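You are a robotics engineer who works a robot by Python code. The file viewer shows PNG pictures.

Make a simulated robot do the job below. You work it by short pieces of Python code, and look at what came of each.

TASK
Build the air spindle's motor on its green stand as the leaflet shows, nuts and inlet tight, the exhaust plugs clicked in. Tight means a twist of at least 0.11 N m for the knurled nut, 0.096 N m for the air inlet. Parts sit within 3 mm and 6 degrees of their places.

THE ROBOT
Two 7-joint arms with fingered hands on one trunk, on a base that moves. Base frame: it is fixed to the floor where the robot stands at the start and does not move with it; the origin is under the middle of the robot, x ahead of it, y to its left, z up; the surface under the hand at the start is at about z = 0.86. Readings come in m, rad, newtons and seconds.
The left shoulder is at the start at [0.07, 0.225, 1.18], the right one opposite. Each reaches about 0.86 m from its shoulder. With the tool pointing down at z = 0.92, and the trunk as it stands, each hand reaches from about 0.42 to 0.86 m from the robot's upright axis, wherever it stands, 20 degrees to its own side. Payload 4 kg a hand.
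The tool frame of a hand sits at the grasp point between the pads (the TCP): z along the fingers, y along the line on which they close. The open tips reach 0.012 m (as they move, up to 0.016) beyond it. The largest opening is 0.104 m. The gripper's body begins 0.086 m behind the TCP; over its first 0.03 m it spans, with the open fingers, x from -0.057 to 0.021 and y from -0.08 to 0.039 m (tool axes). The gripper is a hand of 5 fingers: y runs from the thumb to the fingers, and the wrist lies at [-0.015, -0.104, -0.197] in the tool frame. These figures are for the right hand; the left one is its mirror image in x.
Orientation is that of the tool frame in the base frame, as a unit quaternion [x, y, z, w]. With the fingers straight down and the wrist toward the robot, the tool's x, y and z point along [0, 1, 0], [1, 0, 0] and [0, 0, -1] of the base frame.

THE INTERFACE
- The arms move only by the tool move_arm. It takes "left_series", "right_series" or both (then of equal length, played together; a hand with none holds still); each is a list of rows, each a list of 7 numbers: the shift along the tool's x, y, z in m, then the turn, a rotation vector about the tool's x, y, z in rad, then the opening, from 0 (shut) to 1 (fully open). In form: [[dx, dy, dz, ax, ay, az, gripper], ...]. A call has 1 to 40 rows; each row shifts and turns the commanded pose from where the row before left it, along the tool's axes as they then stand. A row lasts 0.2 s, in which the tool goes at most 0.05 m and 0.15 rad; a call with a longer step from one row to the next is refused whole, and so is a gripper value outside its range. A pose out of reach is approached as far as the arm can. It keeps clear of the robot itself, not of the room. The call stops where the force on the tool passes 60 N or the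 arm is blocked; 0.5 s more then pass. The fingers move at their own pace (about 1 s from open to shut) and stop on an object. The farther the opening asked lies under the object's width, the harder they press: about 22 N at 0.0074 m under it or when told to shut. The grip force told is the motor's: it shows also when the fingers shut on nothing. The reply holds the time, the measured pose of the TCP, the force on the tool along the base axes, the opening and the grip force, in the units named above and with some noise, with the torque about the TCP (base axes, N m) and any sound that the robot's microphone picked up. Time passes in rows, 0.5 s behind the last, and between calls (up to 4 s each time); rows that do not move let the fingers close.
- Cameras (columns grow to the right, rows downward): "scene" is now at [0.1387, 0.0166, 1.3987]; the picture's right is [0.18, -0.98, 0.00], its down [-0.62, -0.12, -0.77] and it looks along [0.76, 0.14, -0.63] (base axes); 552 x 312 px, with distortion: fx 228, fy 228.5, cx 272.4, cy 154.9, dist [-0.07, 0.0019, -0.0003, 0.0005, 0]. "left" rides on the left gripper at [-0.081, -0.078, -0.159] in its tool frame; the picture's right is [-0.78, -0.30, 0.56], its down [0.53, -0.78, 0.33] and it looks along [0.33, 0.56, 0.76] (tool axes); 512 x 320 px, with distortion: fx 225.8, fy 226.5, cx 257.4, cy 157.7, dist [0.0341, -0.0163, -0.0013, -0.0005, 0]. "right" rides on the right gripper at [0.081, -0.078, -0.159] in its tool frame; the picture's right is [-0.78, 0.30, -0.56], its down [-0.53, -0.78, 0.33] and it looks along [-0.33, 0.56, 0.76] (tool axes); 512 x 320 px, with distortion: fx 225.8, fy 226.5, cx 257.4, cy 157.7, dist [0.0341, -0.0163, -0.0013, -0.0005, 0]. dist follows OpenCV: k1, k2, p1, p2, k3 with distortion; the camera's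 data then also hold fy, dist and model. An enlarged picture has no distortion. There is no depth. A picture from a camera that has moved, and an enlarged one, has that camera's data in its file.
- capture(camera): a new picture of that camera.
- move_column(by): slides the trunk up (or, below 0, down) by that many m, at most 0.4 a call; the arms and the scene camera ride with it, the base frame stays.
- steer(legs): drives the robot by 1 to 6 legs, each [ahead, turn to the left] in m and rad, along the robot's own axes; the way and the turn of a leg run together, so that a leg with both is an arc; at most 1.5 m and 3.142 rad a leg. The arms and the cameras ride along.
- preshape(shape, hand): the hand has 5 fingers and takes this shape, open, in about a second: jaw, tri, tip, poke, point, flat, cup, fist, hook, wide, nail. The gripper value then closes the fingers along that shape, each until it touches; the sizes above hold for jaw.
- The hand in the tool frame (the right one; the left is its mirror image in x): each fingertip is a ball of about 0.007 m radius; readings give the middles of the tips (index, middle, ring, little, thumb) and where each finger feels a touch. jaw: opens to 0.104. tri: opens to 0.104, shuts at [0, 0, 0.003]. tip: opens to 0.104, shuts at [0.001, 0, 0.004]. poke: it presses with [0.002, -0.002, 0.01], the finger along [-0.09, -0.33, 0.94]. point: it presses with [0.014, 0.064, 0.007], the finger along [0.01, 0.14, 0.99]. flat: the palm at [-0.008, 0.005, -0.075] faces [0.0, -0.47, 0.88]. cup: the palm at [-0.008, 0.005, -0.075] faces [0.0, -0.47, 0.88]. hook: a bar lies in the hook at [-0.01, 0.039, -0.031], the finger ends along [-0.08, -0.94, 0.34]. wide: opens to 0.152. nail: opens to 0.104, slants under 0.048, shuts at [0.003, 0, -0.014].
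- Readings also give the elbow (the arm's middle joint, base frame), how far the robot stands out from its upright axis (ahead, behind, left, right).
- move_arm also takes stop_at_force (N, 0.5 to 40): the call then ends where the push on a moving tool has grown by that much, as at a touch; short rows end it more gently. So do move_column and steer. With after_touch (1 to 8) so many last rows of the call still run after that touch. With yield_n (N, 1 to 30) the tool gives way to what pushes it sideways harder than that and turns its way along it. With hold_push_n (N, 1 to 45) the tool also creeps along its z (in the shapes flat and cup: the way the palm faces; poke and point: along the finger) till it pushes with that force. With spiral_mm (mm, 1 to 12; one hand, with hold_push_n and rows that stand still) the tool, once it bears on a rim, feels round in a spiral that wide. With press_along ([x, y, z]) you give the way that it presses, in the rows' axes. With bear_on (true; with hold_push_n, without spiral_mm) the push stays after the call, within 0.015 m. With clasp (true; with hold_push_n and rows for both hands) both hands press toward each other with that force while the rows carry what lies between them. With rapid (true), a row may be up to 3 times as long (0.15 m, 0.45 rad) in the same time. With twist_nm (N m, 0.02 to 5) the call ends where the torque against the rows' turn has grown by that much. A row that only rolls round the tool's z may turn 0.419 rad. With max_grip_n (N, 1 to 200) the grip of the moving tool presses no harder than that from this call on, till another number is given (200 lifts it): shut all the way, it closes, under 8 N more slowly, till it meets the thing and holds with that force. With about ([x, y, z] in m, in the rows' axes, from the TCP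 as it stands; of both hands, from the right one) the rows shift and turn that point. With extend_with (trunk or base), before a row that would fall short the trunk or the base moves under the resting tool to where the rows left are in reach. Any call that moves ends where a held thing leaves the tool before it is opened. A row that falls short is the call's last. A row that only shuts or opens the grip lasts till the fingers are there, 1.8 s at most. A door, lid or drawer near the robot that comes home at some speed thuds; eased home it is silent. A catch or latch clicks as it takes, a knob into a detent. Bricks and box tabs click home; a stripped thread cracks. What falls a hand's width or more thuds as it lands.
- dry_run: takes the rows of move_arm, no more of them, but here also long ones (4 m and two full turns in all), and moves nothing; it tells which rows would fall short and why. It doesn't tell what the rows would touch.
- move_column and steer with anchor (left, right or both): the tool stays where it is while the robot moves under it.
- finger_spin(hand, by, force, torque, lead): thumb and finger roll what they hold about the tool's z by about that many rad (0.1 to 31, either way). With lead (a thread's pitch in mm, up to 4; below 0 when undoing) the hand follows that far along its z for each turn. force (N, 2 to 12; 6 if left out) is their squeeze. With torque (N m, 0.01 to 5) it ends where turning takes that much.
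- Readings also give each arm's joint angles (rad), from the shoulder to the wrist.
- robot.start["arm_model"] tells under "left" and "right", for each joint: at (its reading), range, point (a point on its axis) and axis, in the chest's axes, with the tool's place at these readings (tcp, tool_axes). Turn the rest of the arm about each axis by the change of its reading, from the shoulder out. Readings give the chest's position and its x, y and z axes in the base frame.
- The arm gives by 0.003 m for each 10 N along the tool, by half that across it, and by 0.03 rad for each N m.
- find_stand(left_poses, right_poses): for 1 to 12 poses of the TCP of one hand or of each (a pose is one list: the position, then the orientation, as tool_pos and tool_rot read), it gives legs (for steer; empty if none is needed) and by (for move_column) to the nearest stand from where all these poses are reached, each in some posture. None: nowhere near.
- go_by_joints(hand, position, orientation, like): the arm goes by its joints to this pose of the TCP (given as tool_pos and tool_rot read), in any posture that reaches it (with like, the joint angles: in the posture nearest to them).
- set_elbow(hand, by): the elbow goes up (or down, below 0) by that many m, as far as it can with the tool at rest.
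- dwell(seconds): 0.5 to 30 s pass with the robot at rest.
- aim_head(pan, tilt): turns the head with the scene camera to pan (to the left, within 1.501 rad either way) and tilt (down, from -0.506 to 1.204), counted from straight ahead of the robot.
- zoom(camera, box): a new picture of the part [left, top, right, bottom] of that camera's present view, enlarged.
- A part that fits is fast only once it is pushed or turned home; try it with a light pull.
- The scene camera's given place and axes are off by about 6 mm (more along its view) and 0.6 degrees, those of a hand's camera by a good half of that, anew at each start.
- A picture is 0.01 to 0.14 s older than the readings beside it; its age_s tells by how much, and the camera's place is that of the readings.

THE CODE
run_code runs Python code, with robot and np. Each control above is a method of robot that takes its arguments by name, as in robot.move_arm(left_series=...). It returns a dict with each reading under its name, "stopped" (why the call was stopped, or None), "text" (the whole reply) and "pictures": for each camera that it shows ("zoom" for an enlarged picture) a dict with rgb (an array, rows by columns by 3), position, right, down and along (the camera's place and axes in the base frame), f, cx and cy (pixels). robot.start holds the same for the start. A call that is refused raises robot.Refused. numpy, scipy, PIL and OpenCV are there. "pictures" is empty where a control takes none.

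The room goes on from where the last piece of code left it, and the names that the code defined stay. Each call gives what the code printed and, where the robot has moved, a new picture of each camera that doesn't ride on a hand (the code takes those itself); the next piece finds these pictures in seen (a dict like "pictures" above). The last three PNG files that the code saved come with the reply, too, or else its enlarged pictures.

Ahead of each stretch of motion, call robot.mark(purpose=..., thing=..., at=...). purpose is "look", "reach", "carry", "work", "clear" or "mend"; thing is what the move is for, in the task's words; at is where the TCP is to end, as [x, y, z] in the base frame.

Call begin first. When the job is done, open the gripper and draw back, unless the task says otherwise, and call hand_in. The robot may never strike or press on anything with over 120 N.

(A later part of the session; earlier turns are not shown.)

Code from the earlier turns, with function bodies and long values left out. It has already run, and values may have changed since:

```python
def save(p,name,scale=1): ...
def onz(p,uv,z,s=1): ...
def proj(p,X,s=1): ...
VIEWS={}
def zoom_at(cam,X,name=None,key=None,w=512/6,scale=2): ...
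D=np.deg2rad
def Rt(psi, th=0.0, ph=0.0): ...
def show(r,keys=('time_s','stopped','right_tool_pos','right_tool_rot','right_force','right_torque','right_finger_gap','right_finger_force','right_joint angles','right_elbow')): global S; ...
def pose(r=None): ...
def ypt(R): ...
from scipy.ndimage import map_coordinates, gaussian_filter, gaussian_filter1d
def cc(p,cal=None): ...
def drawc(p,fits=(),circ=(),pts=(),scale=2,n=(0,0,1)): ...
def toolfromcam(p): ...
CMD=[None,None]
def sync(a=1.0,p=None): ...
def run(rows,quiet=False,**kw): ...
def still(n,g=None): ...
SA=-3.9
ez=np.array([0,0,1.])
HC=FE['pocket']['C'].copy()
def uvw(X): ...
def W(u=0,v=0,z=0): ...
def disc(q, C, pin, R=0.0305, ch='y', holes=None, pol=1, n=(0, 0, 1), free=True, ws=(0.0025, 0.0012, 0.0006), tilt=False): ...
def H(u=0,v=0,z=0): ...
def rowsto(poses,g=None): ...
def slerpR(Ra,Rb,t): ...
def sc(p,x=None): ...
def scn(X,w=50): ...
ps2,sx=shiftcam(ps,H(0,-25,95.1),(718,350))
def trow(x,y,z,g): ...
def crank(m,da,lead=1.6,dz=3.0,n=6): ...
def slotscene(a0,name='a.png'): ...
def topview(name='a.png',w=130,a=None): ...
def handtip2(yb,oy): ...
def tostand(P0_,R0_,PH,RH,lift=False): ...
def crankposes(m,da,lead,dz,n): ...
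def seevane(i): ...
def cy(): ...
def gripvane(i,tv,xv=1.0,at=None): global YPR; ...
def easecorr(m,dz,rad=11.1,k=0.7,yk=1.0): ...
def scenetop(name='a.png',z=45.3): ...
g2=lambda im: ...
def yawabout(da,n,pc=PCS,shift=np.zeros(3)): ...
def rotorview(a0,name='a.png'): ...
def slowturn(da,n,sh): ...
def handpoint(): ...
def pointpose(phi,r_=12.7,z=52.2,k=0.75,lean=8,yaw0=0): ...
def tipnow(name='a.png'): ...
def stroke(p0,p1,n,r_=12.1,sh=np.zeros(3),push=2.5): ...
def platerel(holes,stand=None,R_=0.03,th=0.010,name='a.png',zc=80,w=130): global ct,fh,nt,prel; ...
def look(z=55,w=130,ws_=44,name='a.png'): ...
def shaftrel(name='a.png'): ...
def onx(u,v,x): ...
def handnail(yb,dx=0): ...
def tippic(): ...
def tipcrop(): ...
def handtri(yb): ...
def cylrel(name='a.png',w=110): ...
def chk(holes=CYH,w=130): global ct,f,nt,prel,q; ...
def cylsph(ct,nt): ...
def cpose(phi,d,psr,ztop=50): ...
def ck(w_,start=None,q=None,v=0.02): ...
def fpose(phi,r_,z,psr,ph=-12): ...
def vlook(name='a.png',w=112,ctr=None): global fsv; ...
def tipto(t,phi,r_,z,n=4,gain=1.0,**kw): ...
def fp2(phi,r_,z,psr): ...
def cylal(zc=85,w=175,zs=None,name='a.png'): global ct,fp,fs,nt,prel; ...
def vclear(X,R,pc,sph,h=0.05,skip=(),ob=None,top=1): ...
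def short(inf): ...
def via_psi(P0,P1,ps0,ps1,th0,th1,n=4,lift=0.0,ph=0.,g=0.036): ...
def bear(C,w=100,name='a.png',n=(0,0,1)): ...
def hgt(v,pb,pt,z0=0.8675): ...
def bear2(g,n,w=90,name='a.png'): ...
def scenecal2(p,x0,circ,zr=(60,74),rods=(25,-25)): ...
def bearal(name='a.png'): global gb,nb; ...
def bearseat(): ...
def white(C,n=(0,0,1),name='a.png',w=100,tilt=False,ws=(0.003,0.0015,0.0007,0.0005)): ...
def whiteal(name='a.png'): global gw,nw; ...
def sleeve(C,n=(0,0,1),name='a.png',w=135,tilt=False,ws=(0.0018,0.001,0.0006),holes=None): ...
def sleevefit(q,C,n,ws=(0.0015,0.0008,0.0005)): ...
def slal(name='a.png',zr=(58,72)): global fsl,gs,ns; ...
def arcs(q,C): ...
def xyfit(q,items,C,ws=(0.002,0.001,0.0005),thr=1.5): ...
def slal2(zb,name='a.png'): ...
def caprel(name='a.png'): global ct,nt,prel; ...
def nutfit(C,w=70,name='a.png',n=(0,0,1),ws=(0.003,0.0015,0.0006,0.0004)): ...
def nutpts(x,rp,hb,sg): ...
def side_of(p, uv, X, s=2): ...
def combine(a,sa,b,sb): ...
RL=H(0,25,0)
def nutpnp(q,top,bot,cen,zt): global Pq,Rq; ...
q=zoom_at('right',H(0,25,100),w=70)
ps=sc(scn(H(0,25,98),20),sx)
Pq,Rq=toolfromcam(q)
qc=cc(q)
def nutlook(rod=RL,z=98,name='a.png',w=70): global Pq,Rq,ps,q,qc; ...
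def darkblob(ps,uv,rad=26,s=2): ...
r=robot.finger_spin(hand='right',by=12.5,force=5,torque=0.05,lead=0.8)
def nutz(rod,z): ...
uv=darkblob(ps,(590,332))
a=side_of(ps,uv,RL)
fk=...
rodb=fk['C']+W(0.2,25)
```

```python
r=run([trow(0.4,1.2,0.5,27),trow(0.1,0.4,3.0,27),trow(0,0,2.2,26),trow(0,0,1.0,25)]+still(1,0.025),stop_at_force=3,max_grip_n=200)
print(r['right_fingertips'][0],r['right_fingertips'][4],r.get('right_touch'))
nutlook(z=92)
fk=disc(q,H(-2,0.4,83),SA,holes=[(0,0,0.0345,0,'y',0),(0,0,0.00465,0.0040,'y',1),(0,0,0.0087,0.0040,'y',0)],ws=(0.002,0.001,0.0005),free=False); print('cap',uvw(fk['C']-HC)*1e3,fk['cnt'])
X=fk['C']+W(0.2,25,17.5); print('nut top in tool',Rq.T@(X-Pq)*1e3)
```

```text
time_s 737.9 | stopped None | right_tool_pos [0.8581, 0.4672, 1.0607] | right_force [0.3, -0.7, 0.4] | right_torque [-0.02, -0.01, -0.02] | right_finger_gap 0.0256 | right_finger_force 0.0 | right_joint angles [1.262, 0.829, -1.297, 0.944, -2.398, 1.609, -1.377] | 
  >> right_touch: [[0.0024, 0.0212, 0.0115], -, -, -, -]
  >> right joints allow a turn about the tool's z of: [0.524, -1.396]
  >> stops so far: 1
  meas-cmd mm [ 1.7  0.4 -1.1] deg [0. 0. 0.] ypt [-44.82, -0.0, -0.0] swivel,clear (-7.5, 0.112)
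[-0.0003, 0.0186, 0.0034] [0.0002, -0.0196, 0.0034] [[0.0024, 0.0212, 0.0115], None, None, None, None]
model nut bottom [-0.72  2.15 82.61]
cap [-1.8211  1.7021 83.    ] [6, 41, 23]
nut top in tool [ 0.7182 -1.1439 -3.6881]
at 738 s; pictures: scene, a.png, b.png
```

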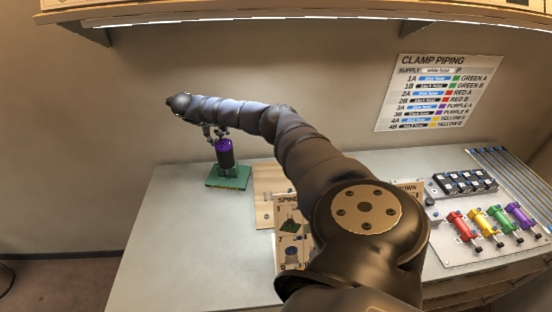

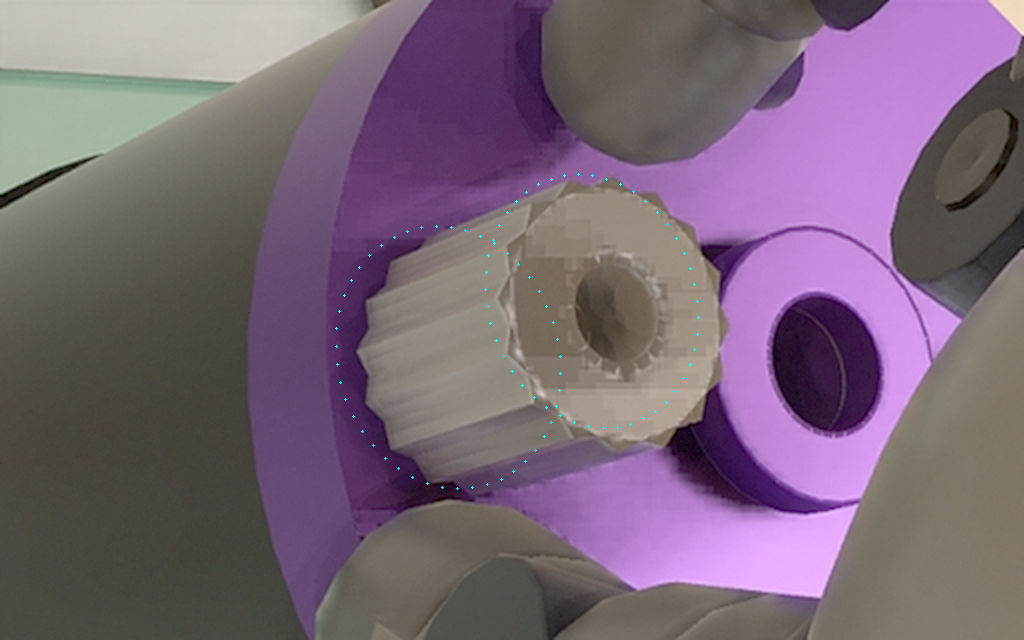

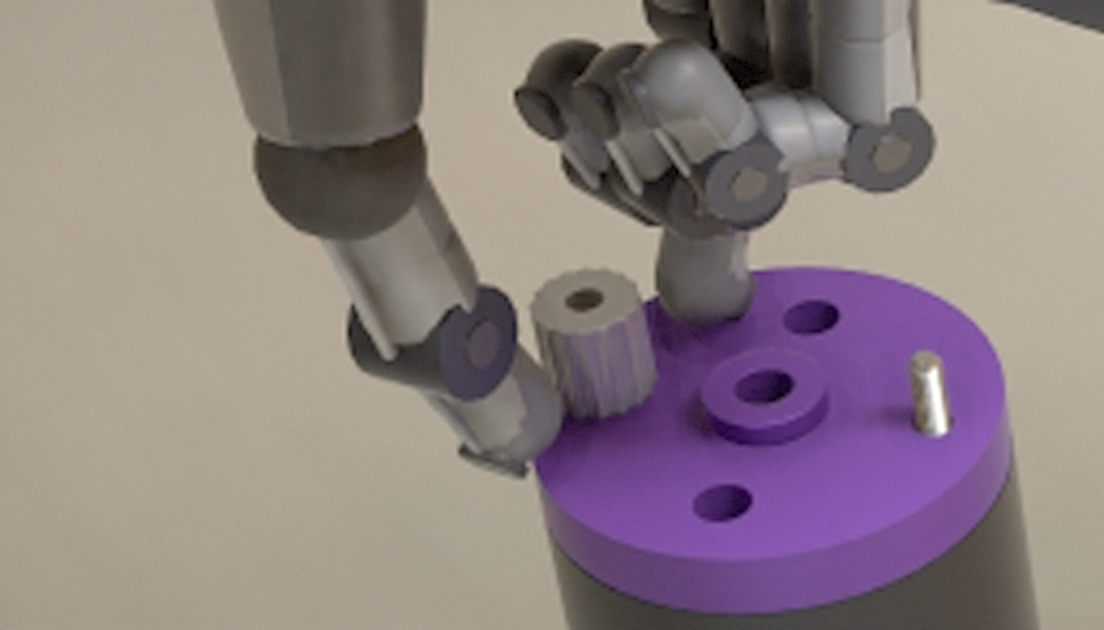

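```python
r=run([trow(0,-0.2,-1.3,24)]); print(r.get('right_touch'))
r=show(robot.finger_spin(hand='right',by=16,force=7,torque=0.15,lead=0.05)); sync(1); print(ypt(CMD[1]),r['right_fingertips'][0],r['right_fingertips'][4],r.get('right_touch'))
nutlook(z=92); nutz(RL,99)
```

```text
time_s 738.3 | stopped None | right_tool_pos [0.8581, 0.4675, 1.0612] | right_force [1.2, 0.0, -0.2] | right_torque [0.0, 0.01, 0.03] | right_finger_gap 0.0247 | right_finger_force 0.0 | right_joint angles [1.264, 0.829, -1.297, 0.946, -2.398, 1.611, -1.377] | 
  >> right joints allow a turn about the tool's z of: [0.524, -1.396]
  >> stops so far: 1
  meas-cmd mm [ 1.9  0.5 -1.9] deg [0. 0. 0.] ypt [-44.82, -0.0, -0.0] swivel,clear (-7.5, 0.113)
None
time_s 808.5 | stopped None | right_tool_pos [0.8516, 0.4564, 1.0592] | right_tool_rot [0.937, 0.349, 0.008, 0.006] | right_force [1.3, -2.1, 5.6] | right_torque [-0.04, -0.08, 0.01] | right_finger_gap 0.0226 | right_finger_force 0.1 | right_joint angles [1.237, 0.846, -1.276, 0.981, -2.416, 1.656, -1.299] | right_elbow [0.5816, 0.2822, 1.2849] | 
  >> right_mean force: [1.76, 0.63, 5.0]
  >> right_touch: [[0.0009, 0.0133, 0.0101], -, -, -, [0.0043, -0.0084, -0.0001]]
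  >> stops so far: 1
  >> fingers rolled: 13.299
  >> strokes: 16
(np.float64(-49.15), np.float64(0.62), np.float64(-0.96)) [0.0015, 0.0136, 0.0022] [-0.0013, -0.01, -0.0002] [[0.0009, 0.0133, 0.0101], None, None, None, [0.0043, -0.0084, -0.0001]]
model nut bottom [ -1.75 -10.86  81.56]
scene: nut top hole [586.3 319.8] side 0.08 height 96.90
at 809 s; pictures: scene, a.png, b.png
```

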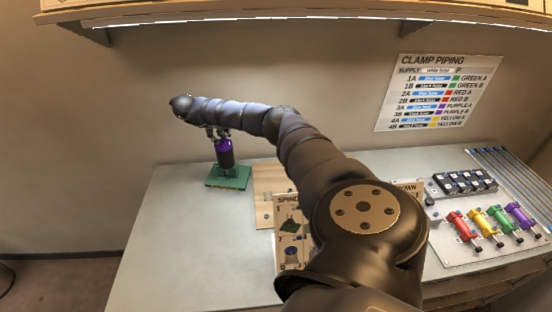

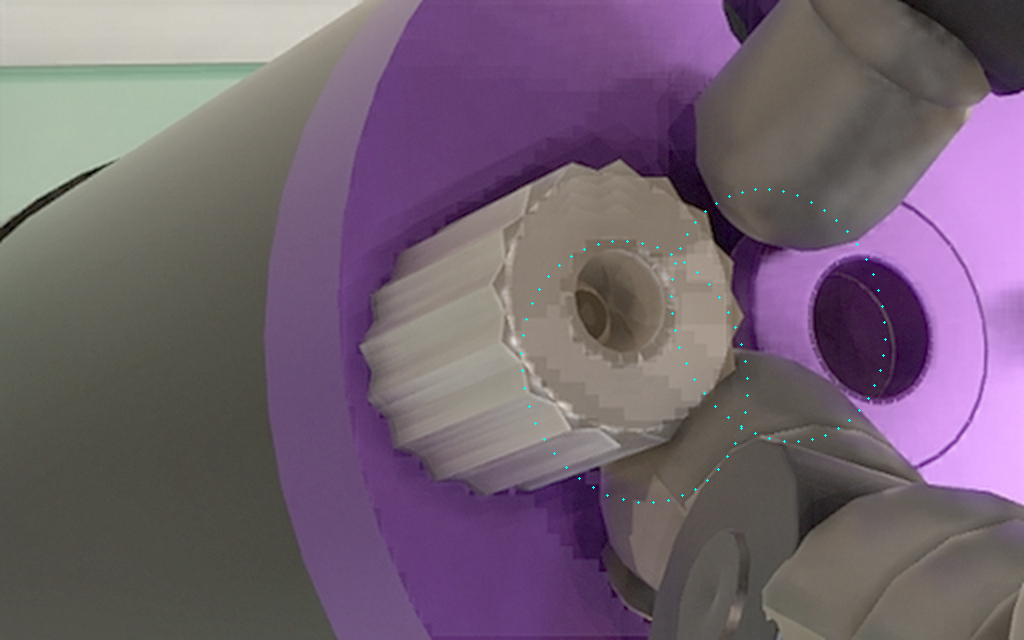

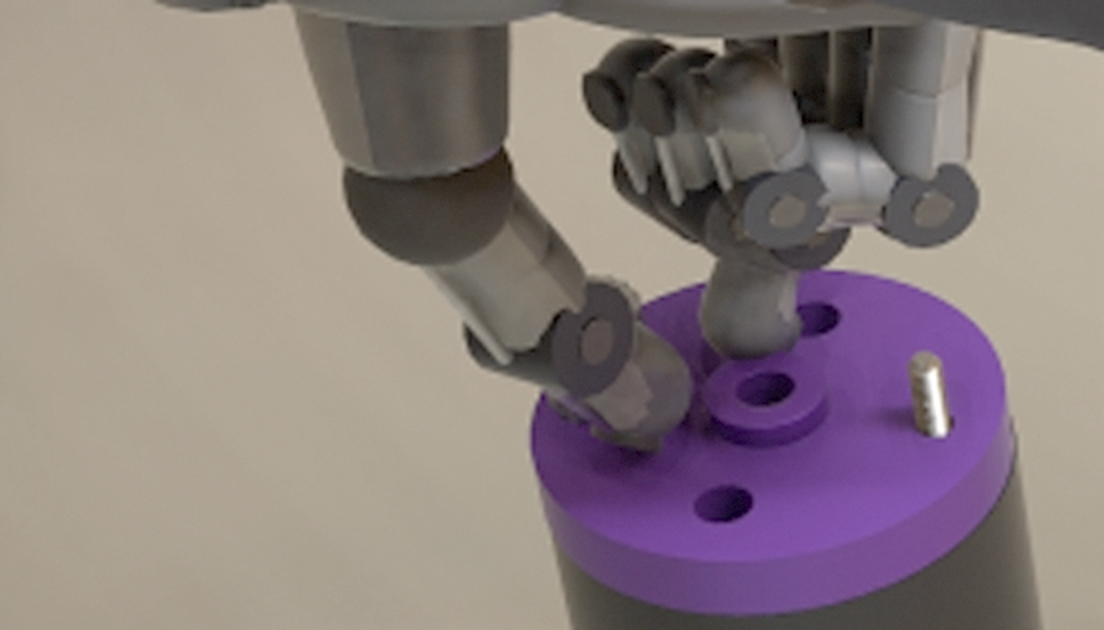

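```python
print('\n'.join(l for l in r['text'].split('\n') if not l.startswith('left'))); print([k for k in r.keys() if not k.startswith('left')])
q2=zoom_at('right',H(0,12,70),w=200); ps2_=sc(scn(H(0,0,20),80),sx)
save({'rgb':g2(np.hstack([drawc(q2)[:630],drawc(ps2_,circ=[(H(0,0,83),0.0345),(H(0,0,0),0.0345)])[:630,200:900]]))},'a.png')
```

```text
time_s: 808.5
right_tool_pos: [0.8516, 0.4564, 1.0592]
right_tool_rot: [0.937, 0.349, 0.008, 0.006]
right_force: [1.3, -2.1, 5.6]
right_mean force: [1.76, 0.63, 5.0]
right_torque: [-0.04, -0.08, 0.01]
right_finger_gap: 0.0226
right_finger_force: 0.1
right_shape: tip
right_fingertips: [[0.0015, 0.0136, 0.0022], [-0.0078, -0.0044, -0.0543], [-0.0248, -0.0074, -0.0617], [-0.0358, -0.0084, -0.067], [-0.0013, -0.01, -0.0002]]
right_touch: [[0.0009, 0.0133, 0.0101], -, -, -, [0.0043, -0.0084, -0.0001]]
right_joint angles: [1.237, 0.846, -1.276, 0.981, -2.416, 1.656, -1.299]
right_elbow: [0.5816, 0.2822, 1.2849]
trunk travel left (down, up): [-0.851, 0.089]
robot x, y, heading: [0.0424, 0.3546, 0.876]
stands out: [0.645, 0.27, 0.612, 0.598]
chest position: [0.0426, 0.3539, 1.3551]
chest axes: [[0.6435, 0.7654, 0.0005], [-0.7654, 0.6435, -0.0001], [-0.0004, -0.0003, 1.0]]
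head pan, tilt: [-1.049, 0.723]
stops so far: 1
fingers rolled: 13.299
strokes: 16
['stopped', 'text', 'time_s', 'right_tool_pos', 'right_tool_rot', 'right_force', 'right_mean force', 'right_torque', 'right_finger_gap', 'right_finger_force', 'right_shape', 'right_fingertips', 'right_touch', 'right_joint angles', 'right_elbow', 'trunk travel left (down, up)', 'robot x, y, heading', 'stands out', 'chest position', 'chest axes', 'head pan, tilt', 'stops so far', 'fingers rolled', 'strokes', 'pictures']
at 809 s; pictures: a.png
```

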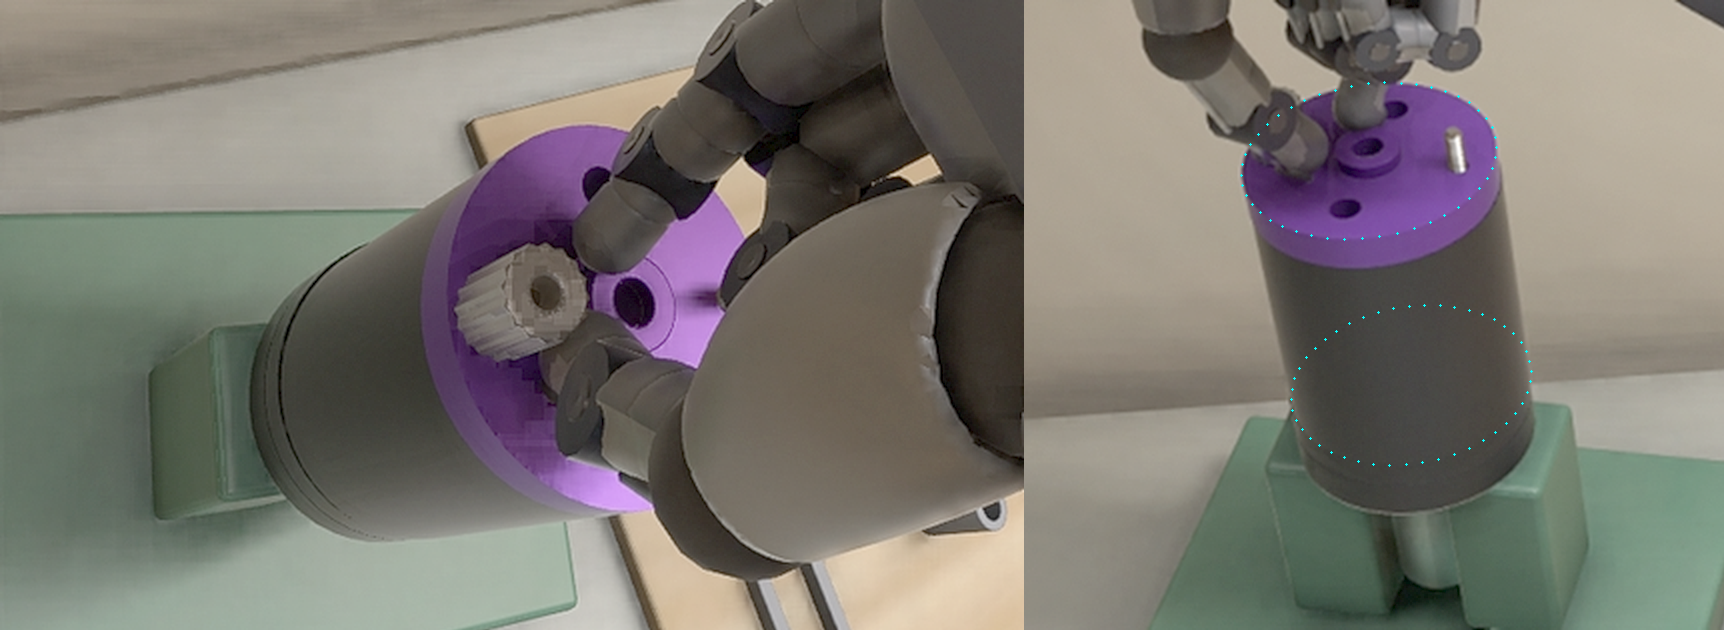

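```python
CAPF=[(0,0,0.0345,0,'y',0),(0,0,0.00465,0.0040,'y',1),(0,0,0.0087,0.0040,'y',0)]
X=onz(qc,(622,303),HC[2]+0.0988,2); print(uvw(X-RL)*1e3,Rq.T@(X-Pq)*1e3)
Xw=CMD[0]+(X-Pq); R2=Rt(-33); NG=np.array([0.0003,-0.0008,-0.0008]); P2=Xw-R2@NG; print(uvw(P2-CMD[0])*1e3)
robot.mark(purpose='mend',thing='knurled nut (pinch slid off while tightening)',at=[float(x) for x in P2])
P0,R0=CMD[0].copy(),CMD[1].copy()
rows=rowsto([(P0+ez*0.003,R0),(P0+ez*0.0035,R0),(P0+(P2-P0)*0.4+ez*0.002,slerpR(R0,R2,0.35)),(P0+(P2-P0)*0.8+ez*0.001,slerpR(R0,R2,0.7)),(P2,R2),(P2,R2)],0.030)
r=run(rows,stop_at_force=8); print(r['right_fingertips'][0],r['right_fingertips'][4],r.get('right_touch'))
def nutin(rod,zt=98.8,name='a.png',w=70):
    global q,qc,Pq,Rq
    q=zoom_at('right',rod+ez*0.093,w=w); Pq,Rq=toolfromcam(q); qc=cc(q)
    best=None
    for du in(-3,-1.5,0,1.5):
        for dv in(-1.5,0,1.5,3):
            f_=disc(q,rod+W(du,dv,zt),0,holes=[(0,0,0.00335,0,'y',0),(0,0,0.0073,0,'y',0)],free=False,ws=(0.001,0.0005,0.0003))
            if best is None or sum(f_['cnt'])>sum(best['cnt']): best=f_
    t=Rq.T@(best['C']-Pq); print('nut top',(uvw(best['C']-rod)*1e3).round(2),best['cnt'],'in tool',(t*1e3).round(2))
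    save({'rgb':g2(drawc(q,[best],circ=[(best['C']-ez*0.016,0.008)]))},name); return t
t=nutin(RL)
```

```text
[-0.8601  0.2204 98.8   ] [11.6625 -5.3346 -2.9979]
[ 2.1949 12.2217  2.2498]
time_s 809.9 | stopped None | right_tool_pos [0.8578, 0.4675, 1.0622] | right_force [-0.2, -0.8, 1.3] | right_torque [-0.04, -0.05, -0.03] | right_finger_gap 0.0307 | right_finger_force 0.0 | right_joint angles [1.236, 0.908, -1.292, 1.068, -2.402, 1.515, -1.506] | 
  >> right_touch: [[0.0033, 0.0236, 0.0132], -, -, -, -]
  >> right joints allow a turn about the tool's z of: [0.698, -1.222]
  >> stops so far: 1
  meas-cmd mm [0.4 0.1 0.8] deg [-0.26  0.25 -0.03] ypt [-33.03, -0.36, 0.06] swivel,clear (-6.4, 0.113)
[0.0002, 0.0217, 0.0039] [0.0005, -0.023, 0.0029] [[0.0033, 0.0236, 0.0132], None, None, None, None]
nut top [-0.48 -0.59 98.8 ] [26, 31] in tool [ 1.08 -0.95 -1.31]
at 810 s; pictures: scene, a.png
```

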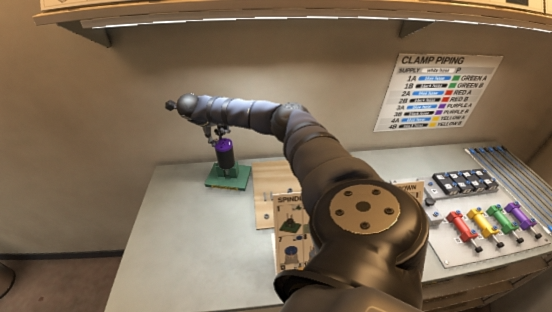

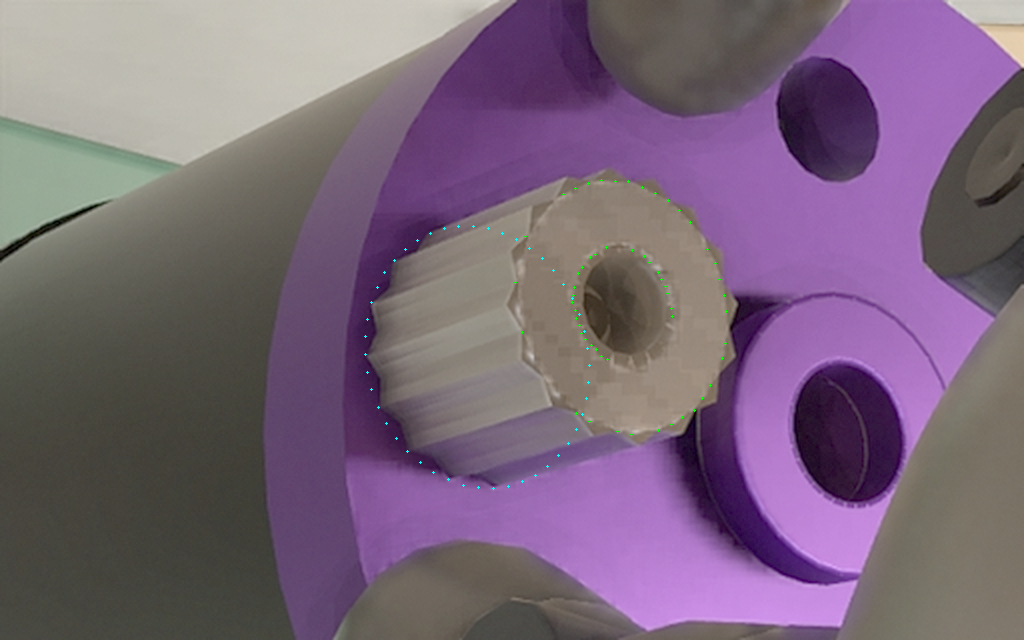

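```python
robot.mark(purpose='work',thing='knurled nut',at=[float(x) for x in CMD[0]+ez*0.0015])
r=run([trow(0.9,-0.2,-1.8,22)]); print(r.get('right_touch'))
r=run(still(1,0.0)+still(2,0.0),max_grip_n=200); print(r['right_fingertips'][0],r['right_fingertips'][4],r.get('right_touch'))
def tq(n=4,dt=0.5):
    o=[]
    for i in range(n):
        r_=robot.dwell(seconds=dt); o.append(r_['right_torque']+r_['right_mean force'])
    o=np.array(o); print('torque z',o[:,2],'mean torque',o[:,:3].mean(0).round(3),'mean force',o[:,3:].mean(0).round(2)); return o.mean(0)
T0=tq(4)
t=nutin(RL,zt=99.3); VIEWS['n1_t0']=q
```

```text
time_s 810.6 | stopped None | right_tool_pos [0.8584, 0.4667, 1.0618] | right_force [0.5, 0.4, 0.2] | right_torque [0.02, 0.04, 0.01] | right_finger_gap 0.0227 | right_finger_force 0.1 | right_joint angles [1.237, 0.906, -1.29, 1.068, -2.4, 1.518, -1.506] | 
  >> right joints allow a turn about the tool's z of: [0.698, -1.222]
  >> stops so far: 1
  meas-cmd mm [ 0.7 -1.6 -1.4] deg [-0.16  0.3  -0.03] ypt [-33.03, -0.3, 0.16] swivel,clear (-6.5, 0.114)
None
time_s 812.3 | stopped None | right_tool_pos [0.8584, 0.4667, 1.0618] | right_force [-1.6, -0.3, -0.1] | right_torque [-0.02, -0.04, 0.0] | right_finger_gap 0.0079 | right_finger_force 22.2 | right_joint angles [1.237, 0.906, -1.29, 1.068, -2.402, 1.518, -1.506] | 
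  >> right_mean force: [-0.31, 0.01, 0.08]
  >> right_touch: [[0.002, 0.0059, 0.0043], -, -, -, [0.0002, -0.0093, 0.0036]]
  >> right joints allow a turn about the tool's z of: [0.698, -1.222]
  >> stops so far: 1
  meas-cmd mm [ 0.7 -1.6 -1.4] deg [-0.01  0.26 -0.13] ypt [-33.13, -0.15, 0.21] swivel,clear (-6.5, 0.114)
[0.0015, 0.0103, 0.0037] [0.0004, -0.0133, 0.0032] [[0.002, 0.0059, 0.0043], None, None, None, [0.0002, -0.0093, 0.0036]]
torque z [-0.05 -0.02  0.    0.02] mean torque [-0.01   0.002 -0.012] mean force [-0.73  0.02  0.14]
nut top [-1.69  1.39 99.3 ] [28, 26] in tool [-0.   -0.72 -1.35]
at 814 s; pictures: scene, a.png
```

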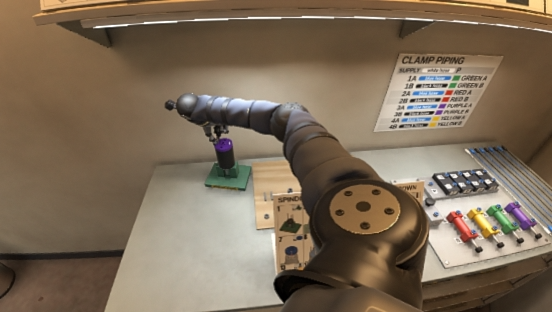

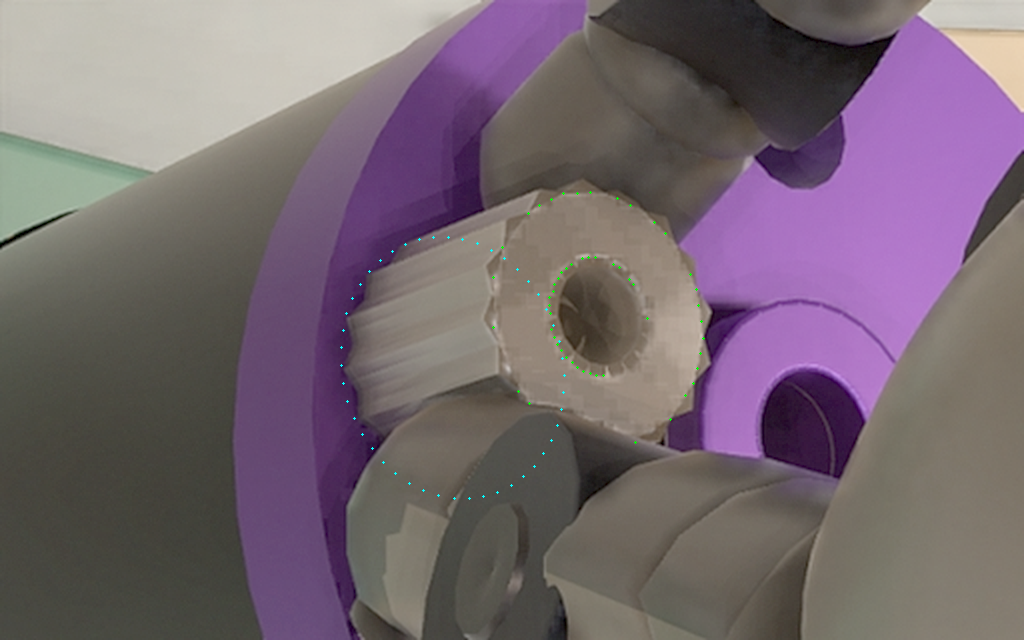

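```python
r=run([[0,0,0,0,0,0.035,0.0]]*10,twist_nm=0.16,about=[0.0008,-0.0014,0.0])
print(r['right_fingertips'][0],r['right_fingertips'][4],r.get('right_touch'))
T1=tq(5)
t=nutin(RL,zt=99.3); VIEWS['n1_t1']=q
```

```text
time_s 817.0 | stopped None | right_tool_pos [0.8582, 0.4666, 1.0622] | right_force [-0.5, 1.2, 0.1] | right_torque [-0.01, 0.01, 0.0] | right_finger_gap 0.0066 | right_finger_force 21.9 | right_joint angles [1.278, 0.764, -1.281, 0.831, -2.405, 1.667, -1.311] | 
  >> right_touch: [[0.001, 0.006, 0.0042], -, -, -, [-0.0003, -0.0088, 0.0028]]
  >> right joints allow a turn about the tool's z of: [0.349, -1.571]
  >> stops so far: 1
  meas-cmd mm [ 1.  -1.5 -1. ] deg [-0.15  0.07  0.39] ypt [-52.66, -0.15, -0.07] swivel,clear (-9.2, 0.112)
[0.0015, 0.0103, 0.0037] [-0.0012, -0.0135, 0.0026] [[0.001, 0.006, 0.0042], None, None, None, [-0.0003, -0.0088, 0.0028]]
torque z [ 0.    0.03  0.01 -0.01  0.03] mean torque [-0.004  0.008  0.012] mean force [-1.43  1.44 -0.7 ]
nut top [-1.09  1.29 99.3 ] [26, 26] in tool [ 0.49 -1.14 -0.96]
at 820 s; pictures: scene, a.png
```

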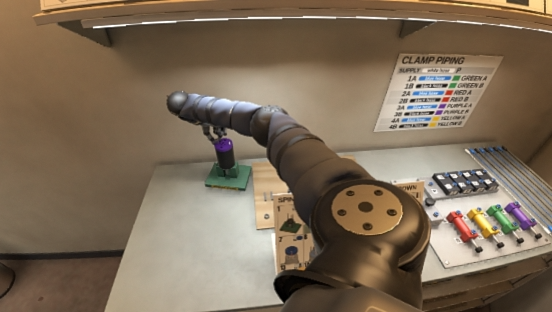

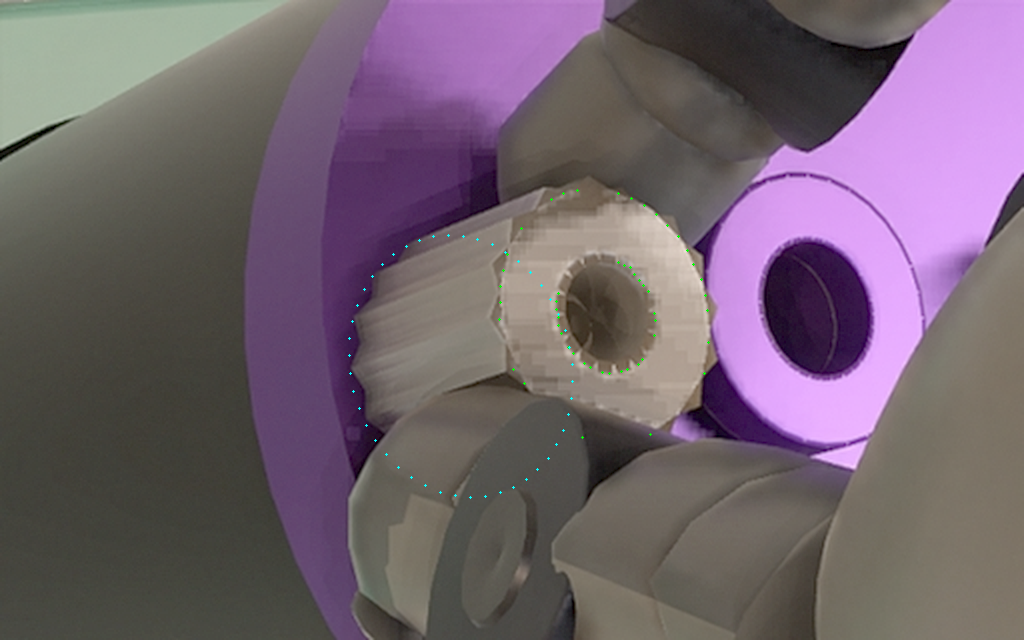

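```python
ps=sc(scn(RL+ez*0.092,20),sx); save({'rgb':g2(ps['rgb'])},'b.png',2)
h=nutz(RL,99); print('plug hole',side_of(ps,darkblob(ps,proj(ps,H(-22,0,82.8),2),40),H(-22,0,0))[:2])
for k in('n1_t0','n1_t1'):
    v=VIEWS[k]; Pv,Rv=toolfromcam(v)
    for zb_ in(0.004,):
        fk=disc(v,H(-1.5,1,83),SA,holes=[(0,0,0.0345,0,'y',0),(0,0,0.00465,zb_,'y',1),(0,0,0.0087,zb_,'y',0)],ws=(0.002,0.001,0.0005),free=True); print(k,uvw(fk['C']-HC)*1e3,fk['cnt'])
        print(side_of(cc(v),{'n1_t0':(599,316),'n1_t1':(605,313)}[k],np.r_[fk['C'][:2],HC[2]]+W(0.2,25))[:2])
```

```text
scene: nut top hole [585.5 308.4] side -0.11 height 99.08
plug hole (np.float64(-0.3075291758251622), np.float64(82.64506137383587))
n1_t0 [-1.7885  1.366  82.8345] [21, 12, 15]
(np.float64(-0.07454577793160547), np.float64(99.2940468577903))
n1_t1 [-1.3189  0.6302 82.3544] [13, 44, 31]
(np.float64(0.1971586341847668), np.float64(98.34407501512143))
at 820 s; pictures: b.png
```

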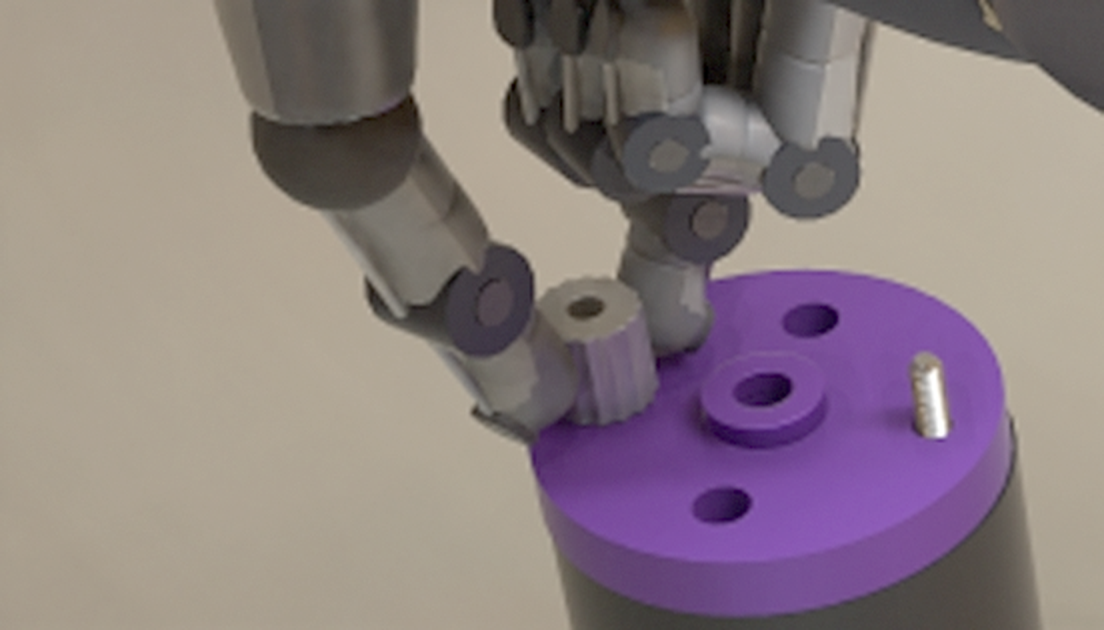

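```python
r=show(robot.finger_spin(hand='right',by=6.0,force=6,torque=0.05,lead=0.1)); print(ypt(pose()[1]),r['right_fingertips'][0],r['right_fingertips'][4],r.get('right_touch'))
t=nutin(RL,zt=99.0); VIEWS['n1_t2']=q
ps=sc(scn(RL+ez*0.092,20),sx); save({'rgb':g2(ps['rgb'])},'b.png',2)
h=nutz(RL,99); print('plug hole',side_of(ps,darkblob(ps,proj(ps,H(-22,0,82.8),2),40),H(-22,0,0))[:2])
```

```text
time_s 843.9 | stopped None | right_tool_pos [0.8596, 0.4669, 1.0642] | right_tool_rot [0.948, 0.319, -0.001, 0.001] | right_force [-0.3, -0.3, 0.6] | right_torque [-0.02, -0.02, 0.05] | right_finger_gap 0.0128 | right_finger_force 0.1 | right_joint angles [1.279, 0.768, -1.281, 0.833, -2.405, 1.669, -1.312] | right_elbow [0.5792, 0.3095, 1.2913] | 
  >> stops so far: 1
  >> fingers rolled: 6.056
  >> strokes: 12
(np.float64(-52.8), np.float64(-0.15), np.float64(-0.07)) [0.0089, 0.0138, 0.0035] [-0.0064, -0.0166, 0.0025] None
nut top [-0.9  -0.68 99.  ] [19, 23] in tool [-0.25 -1.32  1.56]
scene: nut top hole [584.7 307. ] side -0.07 height 98.95
plug hole (np.float64(-0.17984761114192954), np.float64(82.49493358250848))
at 844 s; pictures: scene, a.png, b.png
```

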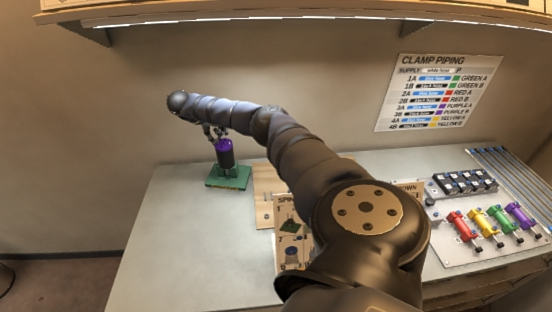

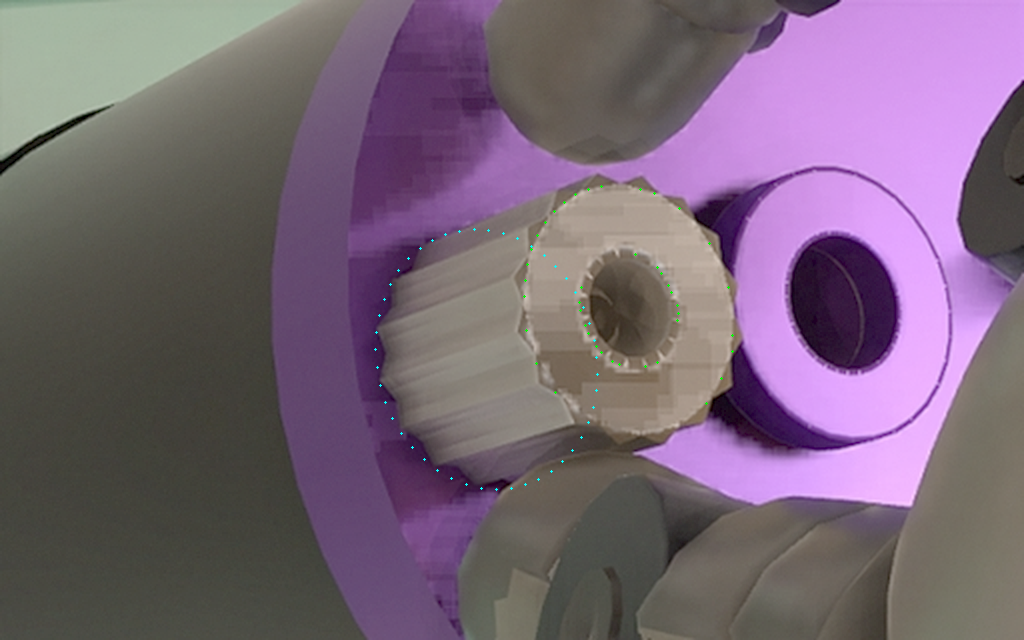

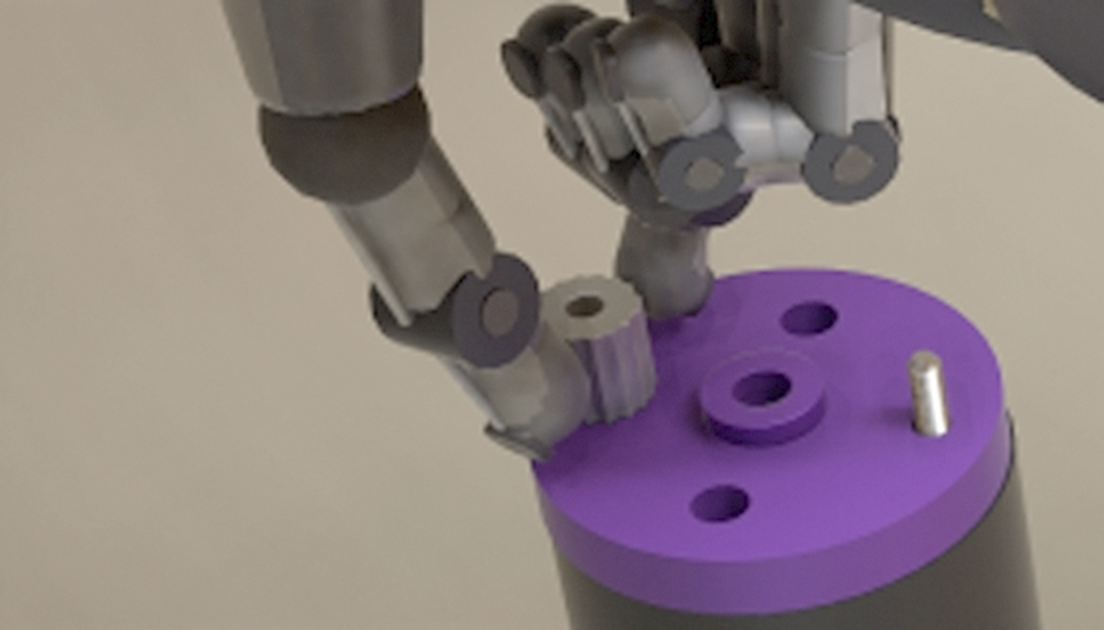

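```python
def nutcap(v,rod_v=25,name=None):
    best=None
    for du,dv in((-1.5,1),(-1,-0.5),(0,0),(-2,2)):
        fk=disc(v,H(du,dv,83),SA,holes=[(0,0,0.0345,0,'y',0),(0,0,0.00465,0.004,'y',1),(0,0,0.0087,0.004,'y',0)],ws=(0.002,0.001,0.0005),free=False)
        if best is None or sum(fk['cnt'])>sum(best['cnt']): best=fk
    fk=best; best=None
    for du in(-0.7,0,0.7):
        for dv in(-1,0,1):
            f_=disc(v,fk['C']+W(du,rod_v+dv,16),0,holes=[(0,0,0.00335,0,'y',0),(0,0,0.0073,0,'y',0)],free=False,ws=(0.0008,0.0004,0.0003))
            if best is None or sum(f_['cnt'])>sum(best['cnt']): best=f_
    b=np.r_[fk['C'][:2],HC[2]]+W(0,rod_v); uv=proj(cc(v),best['C'],2)
    print('cap',(uvw(fk['C']-HC)*1e3).round(2),fk['cnt'],'nut',uv.round(1),best['cnt'],'side %.2f height over cap %.2f'%(side_of(cc(v),uv,b)[0],side_of(cc(v),uv,b)[1]-83))
    return drawc(v,[fk,best])
ims=[nutcap(VIEWS[k]) for k in('n1_t0','n1_t1','n1_t2')]
save({'rgb':g2(np.hstack([i[100:540,300:980] for i in ims]))},'a.png')
q=zoom_at('right',H(-1,25,90),w=30); save({'rgb':g2(q['rgb'])},'b.png',2)
```

```text
cap [-1.85  1.46 83.  ] [22, 11, 15] nut [597.9 316.2] [30, 28] side 0.11 height over cap 16.47
cap [-1.39  1.13 83.  ] [4, 43, 30] nut [605.6 314.1] [25, 24] side 0.32 height over cap 16.11
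cap [-1.37 -0.86 83.  ] [3, 43, 32] nut [629.8 308.2] [17, 35] side 0.52 height over cap 15.89
at 844 s; pictures: b.png
```

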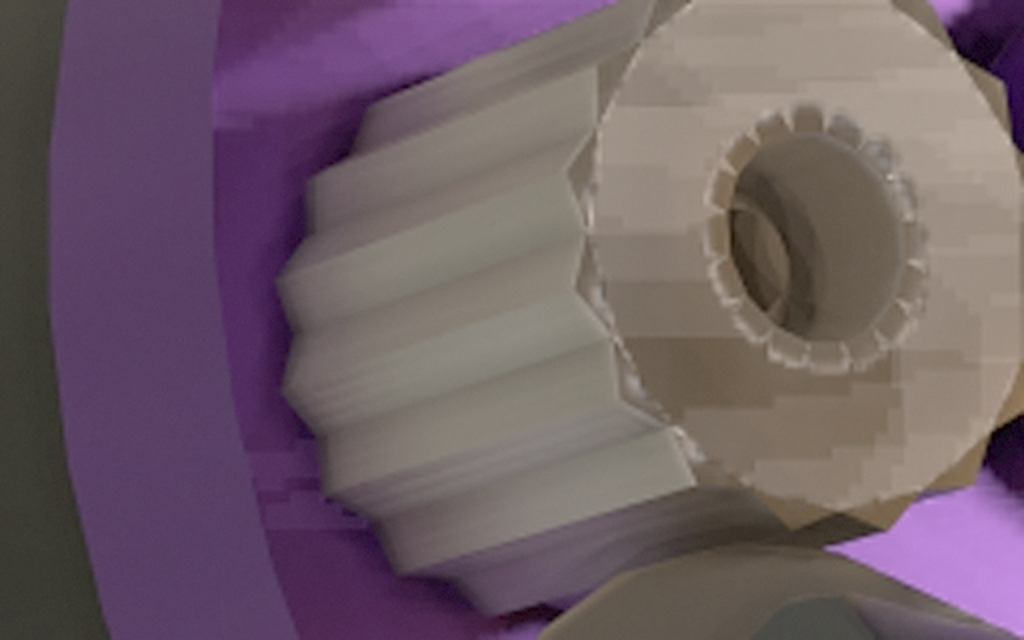

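```python
sync(1); A=np.array([0.0003,-0.0013,0.0])
rows=yawabout(36,5,A,shift=-ez*0.0017)
r=run(rowsto([(CMD[0],CMD[1])],0.026)+rowsto(rows,0.026)+still(1,0.024),stop_at_force=6); print(r['right_fingertips'][0],r['right_fingertips'][4],r.get('right_touch'))
t=nutin(RL,zt=99.3); VIEWS['n1_t3']=q
```

```text
time_s 846.6 | stopped None | right_tool_pos [0.8593, 0.4669, 1.0621] | right_force [1.2, 0.0, 0.2] | right_torque [-0.01, -0.01, -0.03] | right_finger_gap 0.0221 | right_finger_force 0.1 | right_joint angles [1.216, 1.009, -1.309, 1.196, -2.379, 1.353, -1.688] | 
  >> right joints allow a turn about the tool's z of: [0.873, -1.047]
  >> stops so far: 1
  meas-cmd mm [-0.9 -0.6 -0.4] deg [-0.02 -0.11 -0.6 ] ypt [-17.41, -0.14, -0.18] swivel,clear (-3.9, 0.118)
[0.0009, 0.0187, 0.0039] [-0.0001, -0.0199, 0.0029] None
nut top [-1.38  0.06 99.3 ] [26, 30] in tool [ 1.21 -1.7  -1.89]
at 847 s; pictures: scene, a.png
```

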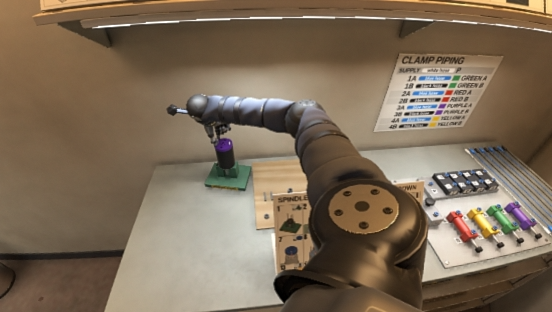

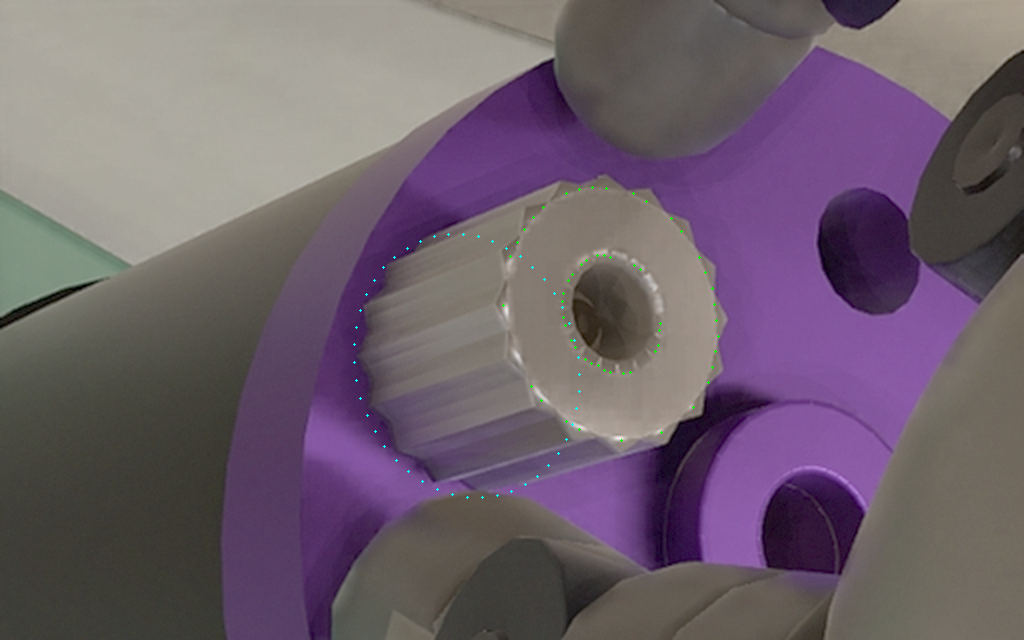

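```python
def phase(q,t=None,zt=None):
    # knurl phase (deg, mod 22.5) in the tool frame and in the world, from the brightness round the top rim
    Pq,Rq=toolfromcam(q); C=Pq+Rq@t; qc=cc(q); im=gaussian_filter(np.asarray(q['rgb']).astype(float),(0.6,0.6,0)); a=np.linspace(0,2*np.pi,720,endpoint=False)
    X=C+Rq@np.array([0,0,0.0003])+(np.c_[np.cos(a),np.sin(a),0*a]*0.00772)@Rq.T; uv=proj(qc,X)
    v=map_coordinates(im[...,2]-im[...,1],[uv[:,1],uv[:,0]],order=1); m=(np.cos(a-D(165))>0.45)
    v=v-gaussian_filter(v,25,mode='wrap'); z=(-(v*m)*np.exp(16j*a)).sum(); ph=np.rad2deg(np.angle(z))/16%22.5
    return round(ph,1),round((ph-ypt(Rq)[0])%22.5,1),round(abs(z)/m.sum(),1)
r=run(still(1,0.0)+still(1,0.0),max_grip_n=200); print(r['right_fingertips'][0],r['right_fingertips'][4],r.get('right_touch'))
t=nutin(RL,zt=99.3,name='b.png'); print('phase tool/world',phase(q,t))
r=run([[0,0,0,0,0,0.035,0.0]]*8,twist_nm=0.16,about=[0.0008,-0.0015,0.0]); print(r['right_fingertips'][0],r['right_fingertips'][4],r.get('right_touch'))
T1=tq(3)
t=nutin(RL,zt=99.3); print('phase tool/world',phase(q,t))
```

```text
time_s 848.1 | stopped None | right_tool_pos [0.8594, 0.4757, 1.0613] | right_force [2.0, 10.2, 0.0] | right_torque [0.11, -0.17, 0.04] | right_finger_gap 0.0018 | right_finger_force 22.2 | right_joint angles [1.215, 1.007, -1.307, 1.201, -2.381, 1.337, -1.688] | 
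  >> right_mean force: [0.66, 2.54, 0.56]
  >> right_touch: [[-0.0014, 0.0066, 0.0104], -, -, -, [-0.0065, -0.0078, 0.0007]]
  >> right joints allow a turn about the tool's z of: [0.873, -1.047]
  >> stops so far: 1
  meas-cmd mm [-0.8  8.2 -1.2] deg [ 0.5  -0.43  0.38] ypt [-16.42, 0.46, -0.34] swivel,clear (-4.0, 0.119)
[0.0032, 0.0048, 0.0046] [-0.0066, -0.0102, 0.0023] [[-0.0014, 0.0066, 0.0104], None, None, None, [-0.0065, -0.0078, 0.0007]]
nut top [-2.6   0.89 99.3 ] [29, 17] in tool [-6.08  0.08 -3.15]
phase tool/world (np.float64(19.0), np.float64(12.8), np.float64(6.7))
time_s 850.1 | stopped None | right_tool_pos [0.861, 0.4761, 1.0609] | right_force [7.2, 10.5, -0.4] | right_torque [0.14, -0.3, 0.07] | right_finger_gap 0.0019 | right_finger_force 22.5 | right_joint angles [1.241, 0.908, -1.302, 1.077, -2.403, 1.499, -1.489] | 
  >> right_touch: [[0.0, 0.0063, 0.0099], -, -, -, [-0.0083, -0.0067, 0.0012]]
  >> right joints allow a turn about the tool's z of: [0.698, -1.222]
  >> stops so far: 1
  meas-cmd mm [ 2.   0.7 -0.4] deg [ 0.14 -0.19 -0.15] ypt [-32.62, 0.76, -0.28] swivel,clear (-6.0, 0.113)
[0.0032, 0.0048, 0.0046] [-0.0081, -0.0088, 0.0011] [[0.0, 0.0063, 0.0099], None, None, None, [-0.0083, -0.0067, 0.0012]]
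torque z [0.09 0.09 0.12] mean torque [ 0.113 -0.27   0.1  ] mean force [ 6.77 10.5  -0.06]
nut top [-0.14  0.43 99.3 ] [26, 21] in tool [-7.41  1.31 -2.48]
phase tool/world (np.float64(8.8), np.float64(18.9), np.float64(4.7))
at 852 s; pictures: scene, b.png, a.png
```

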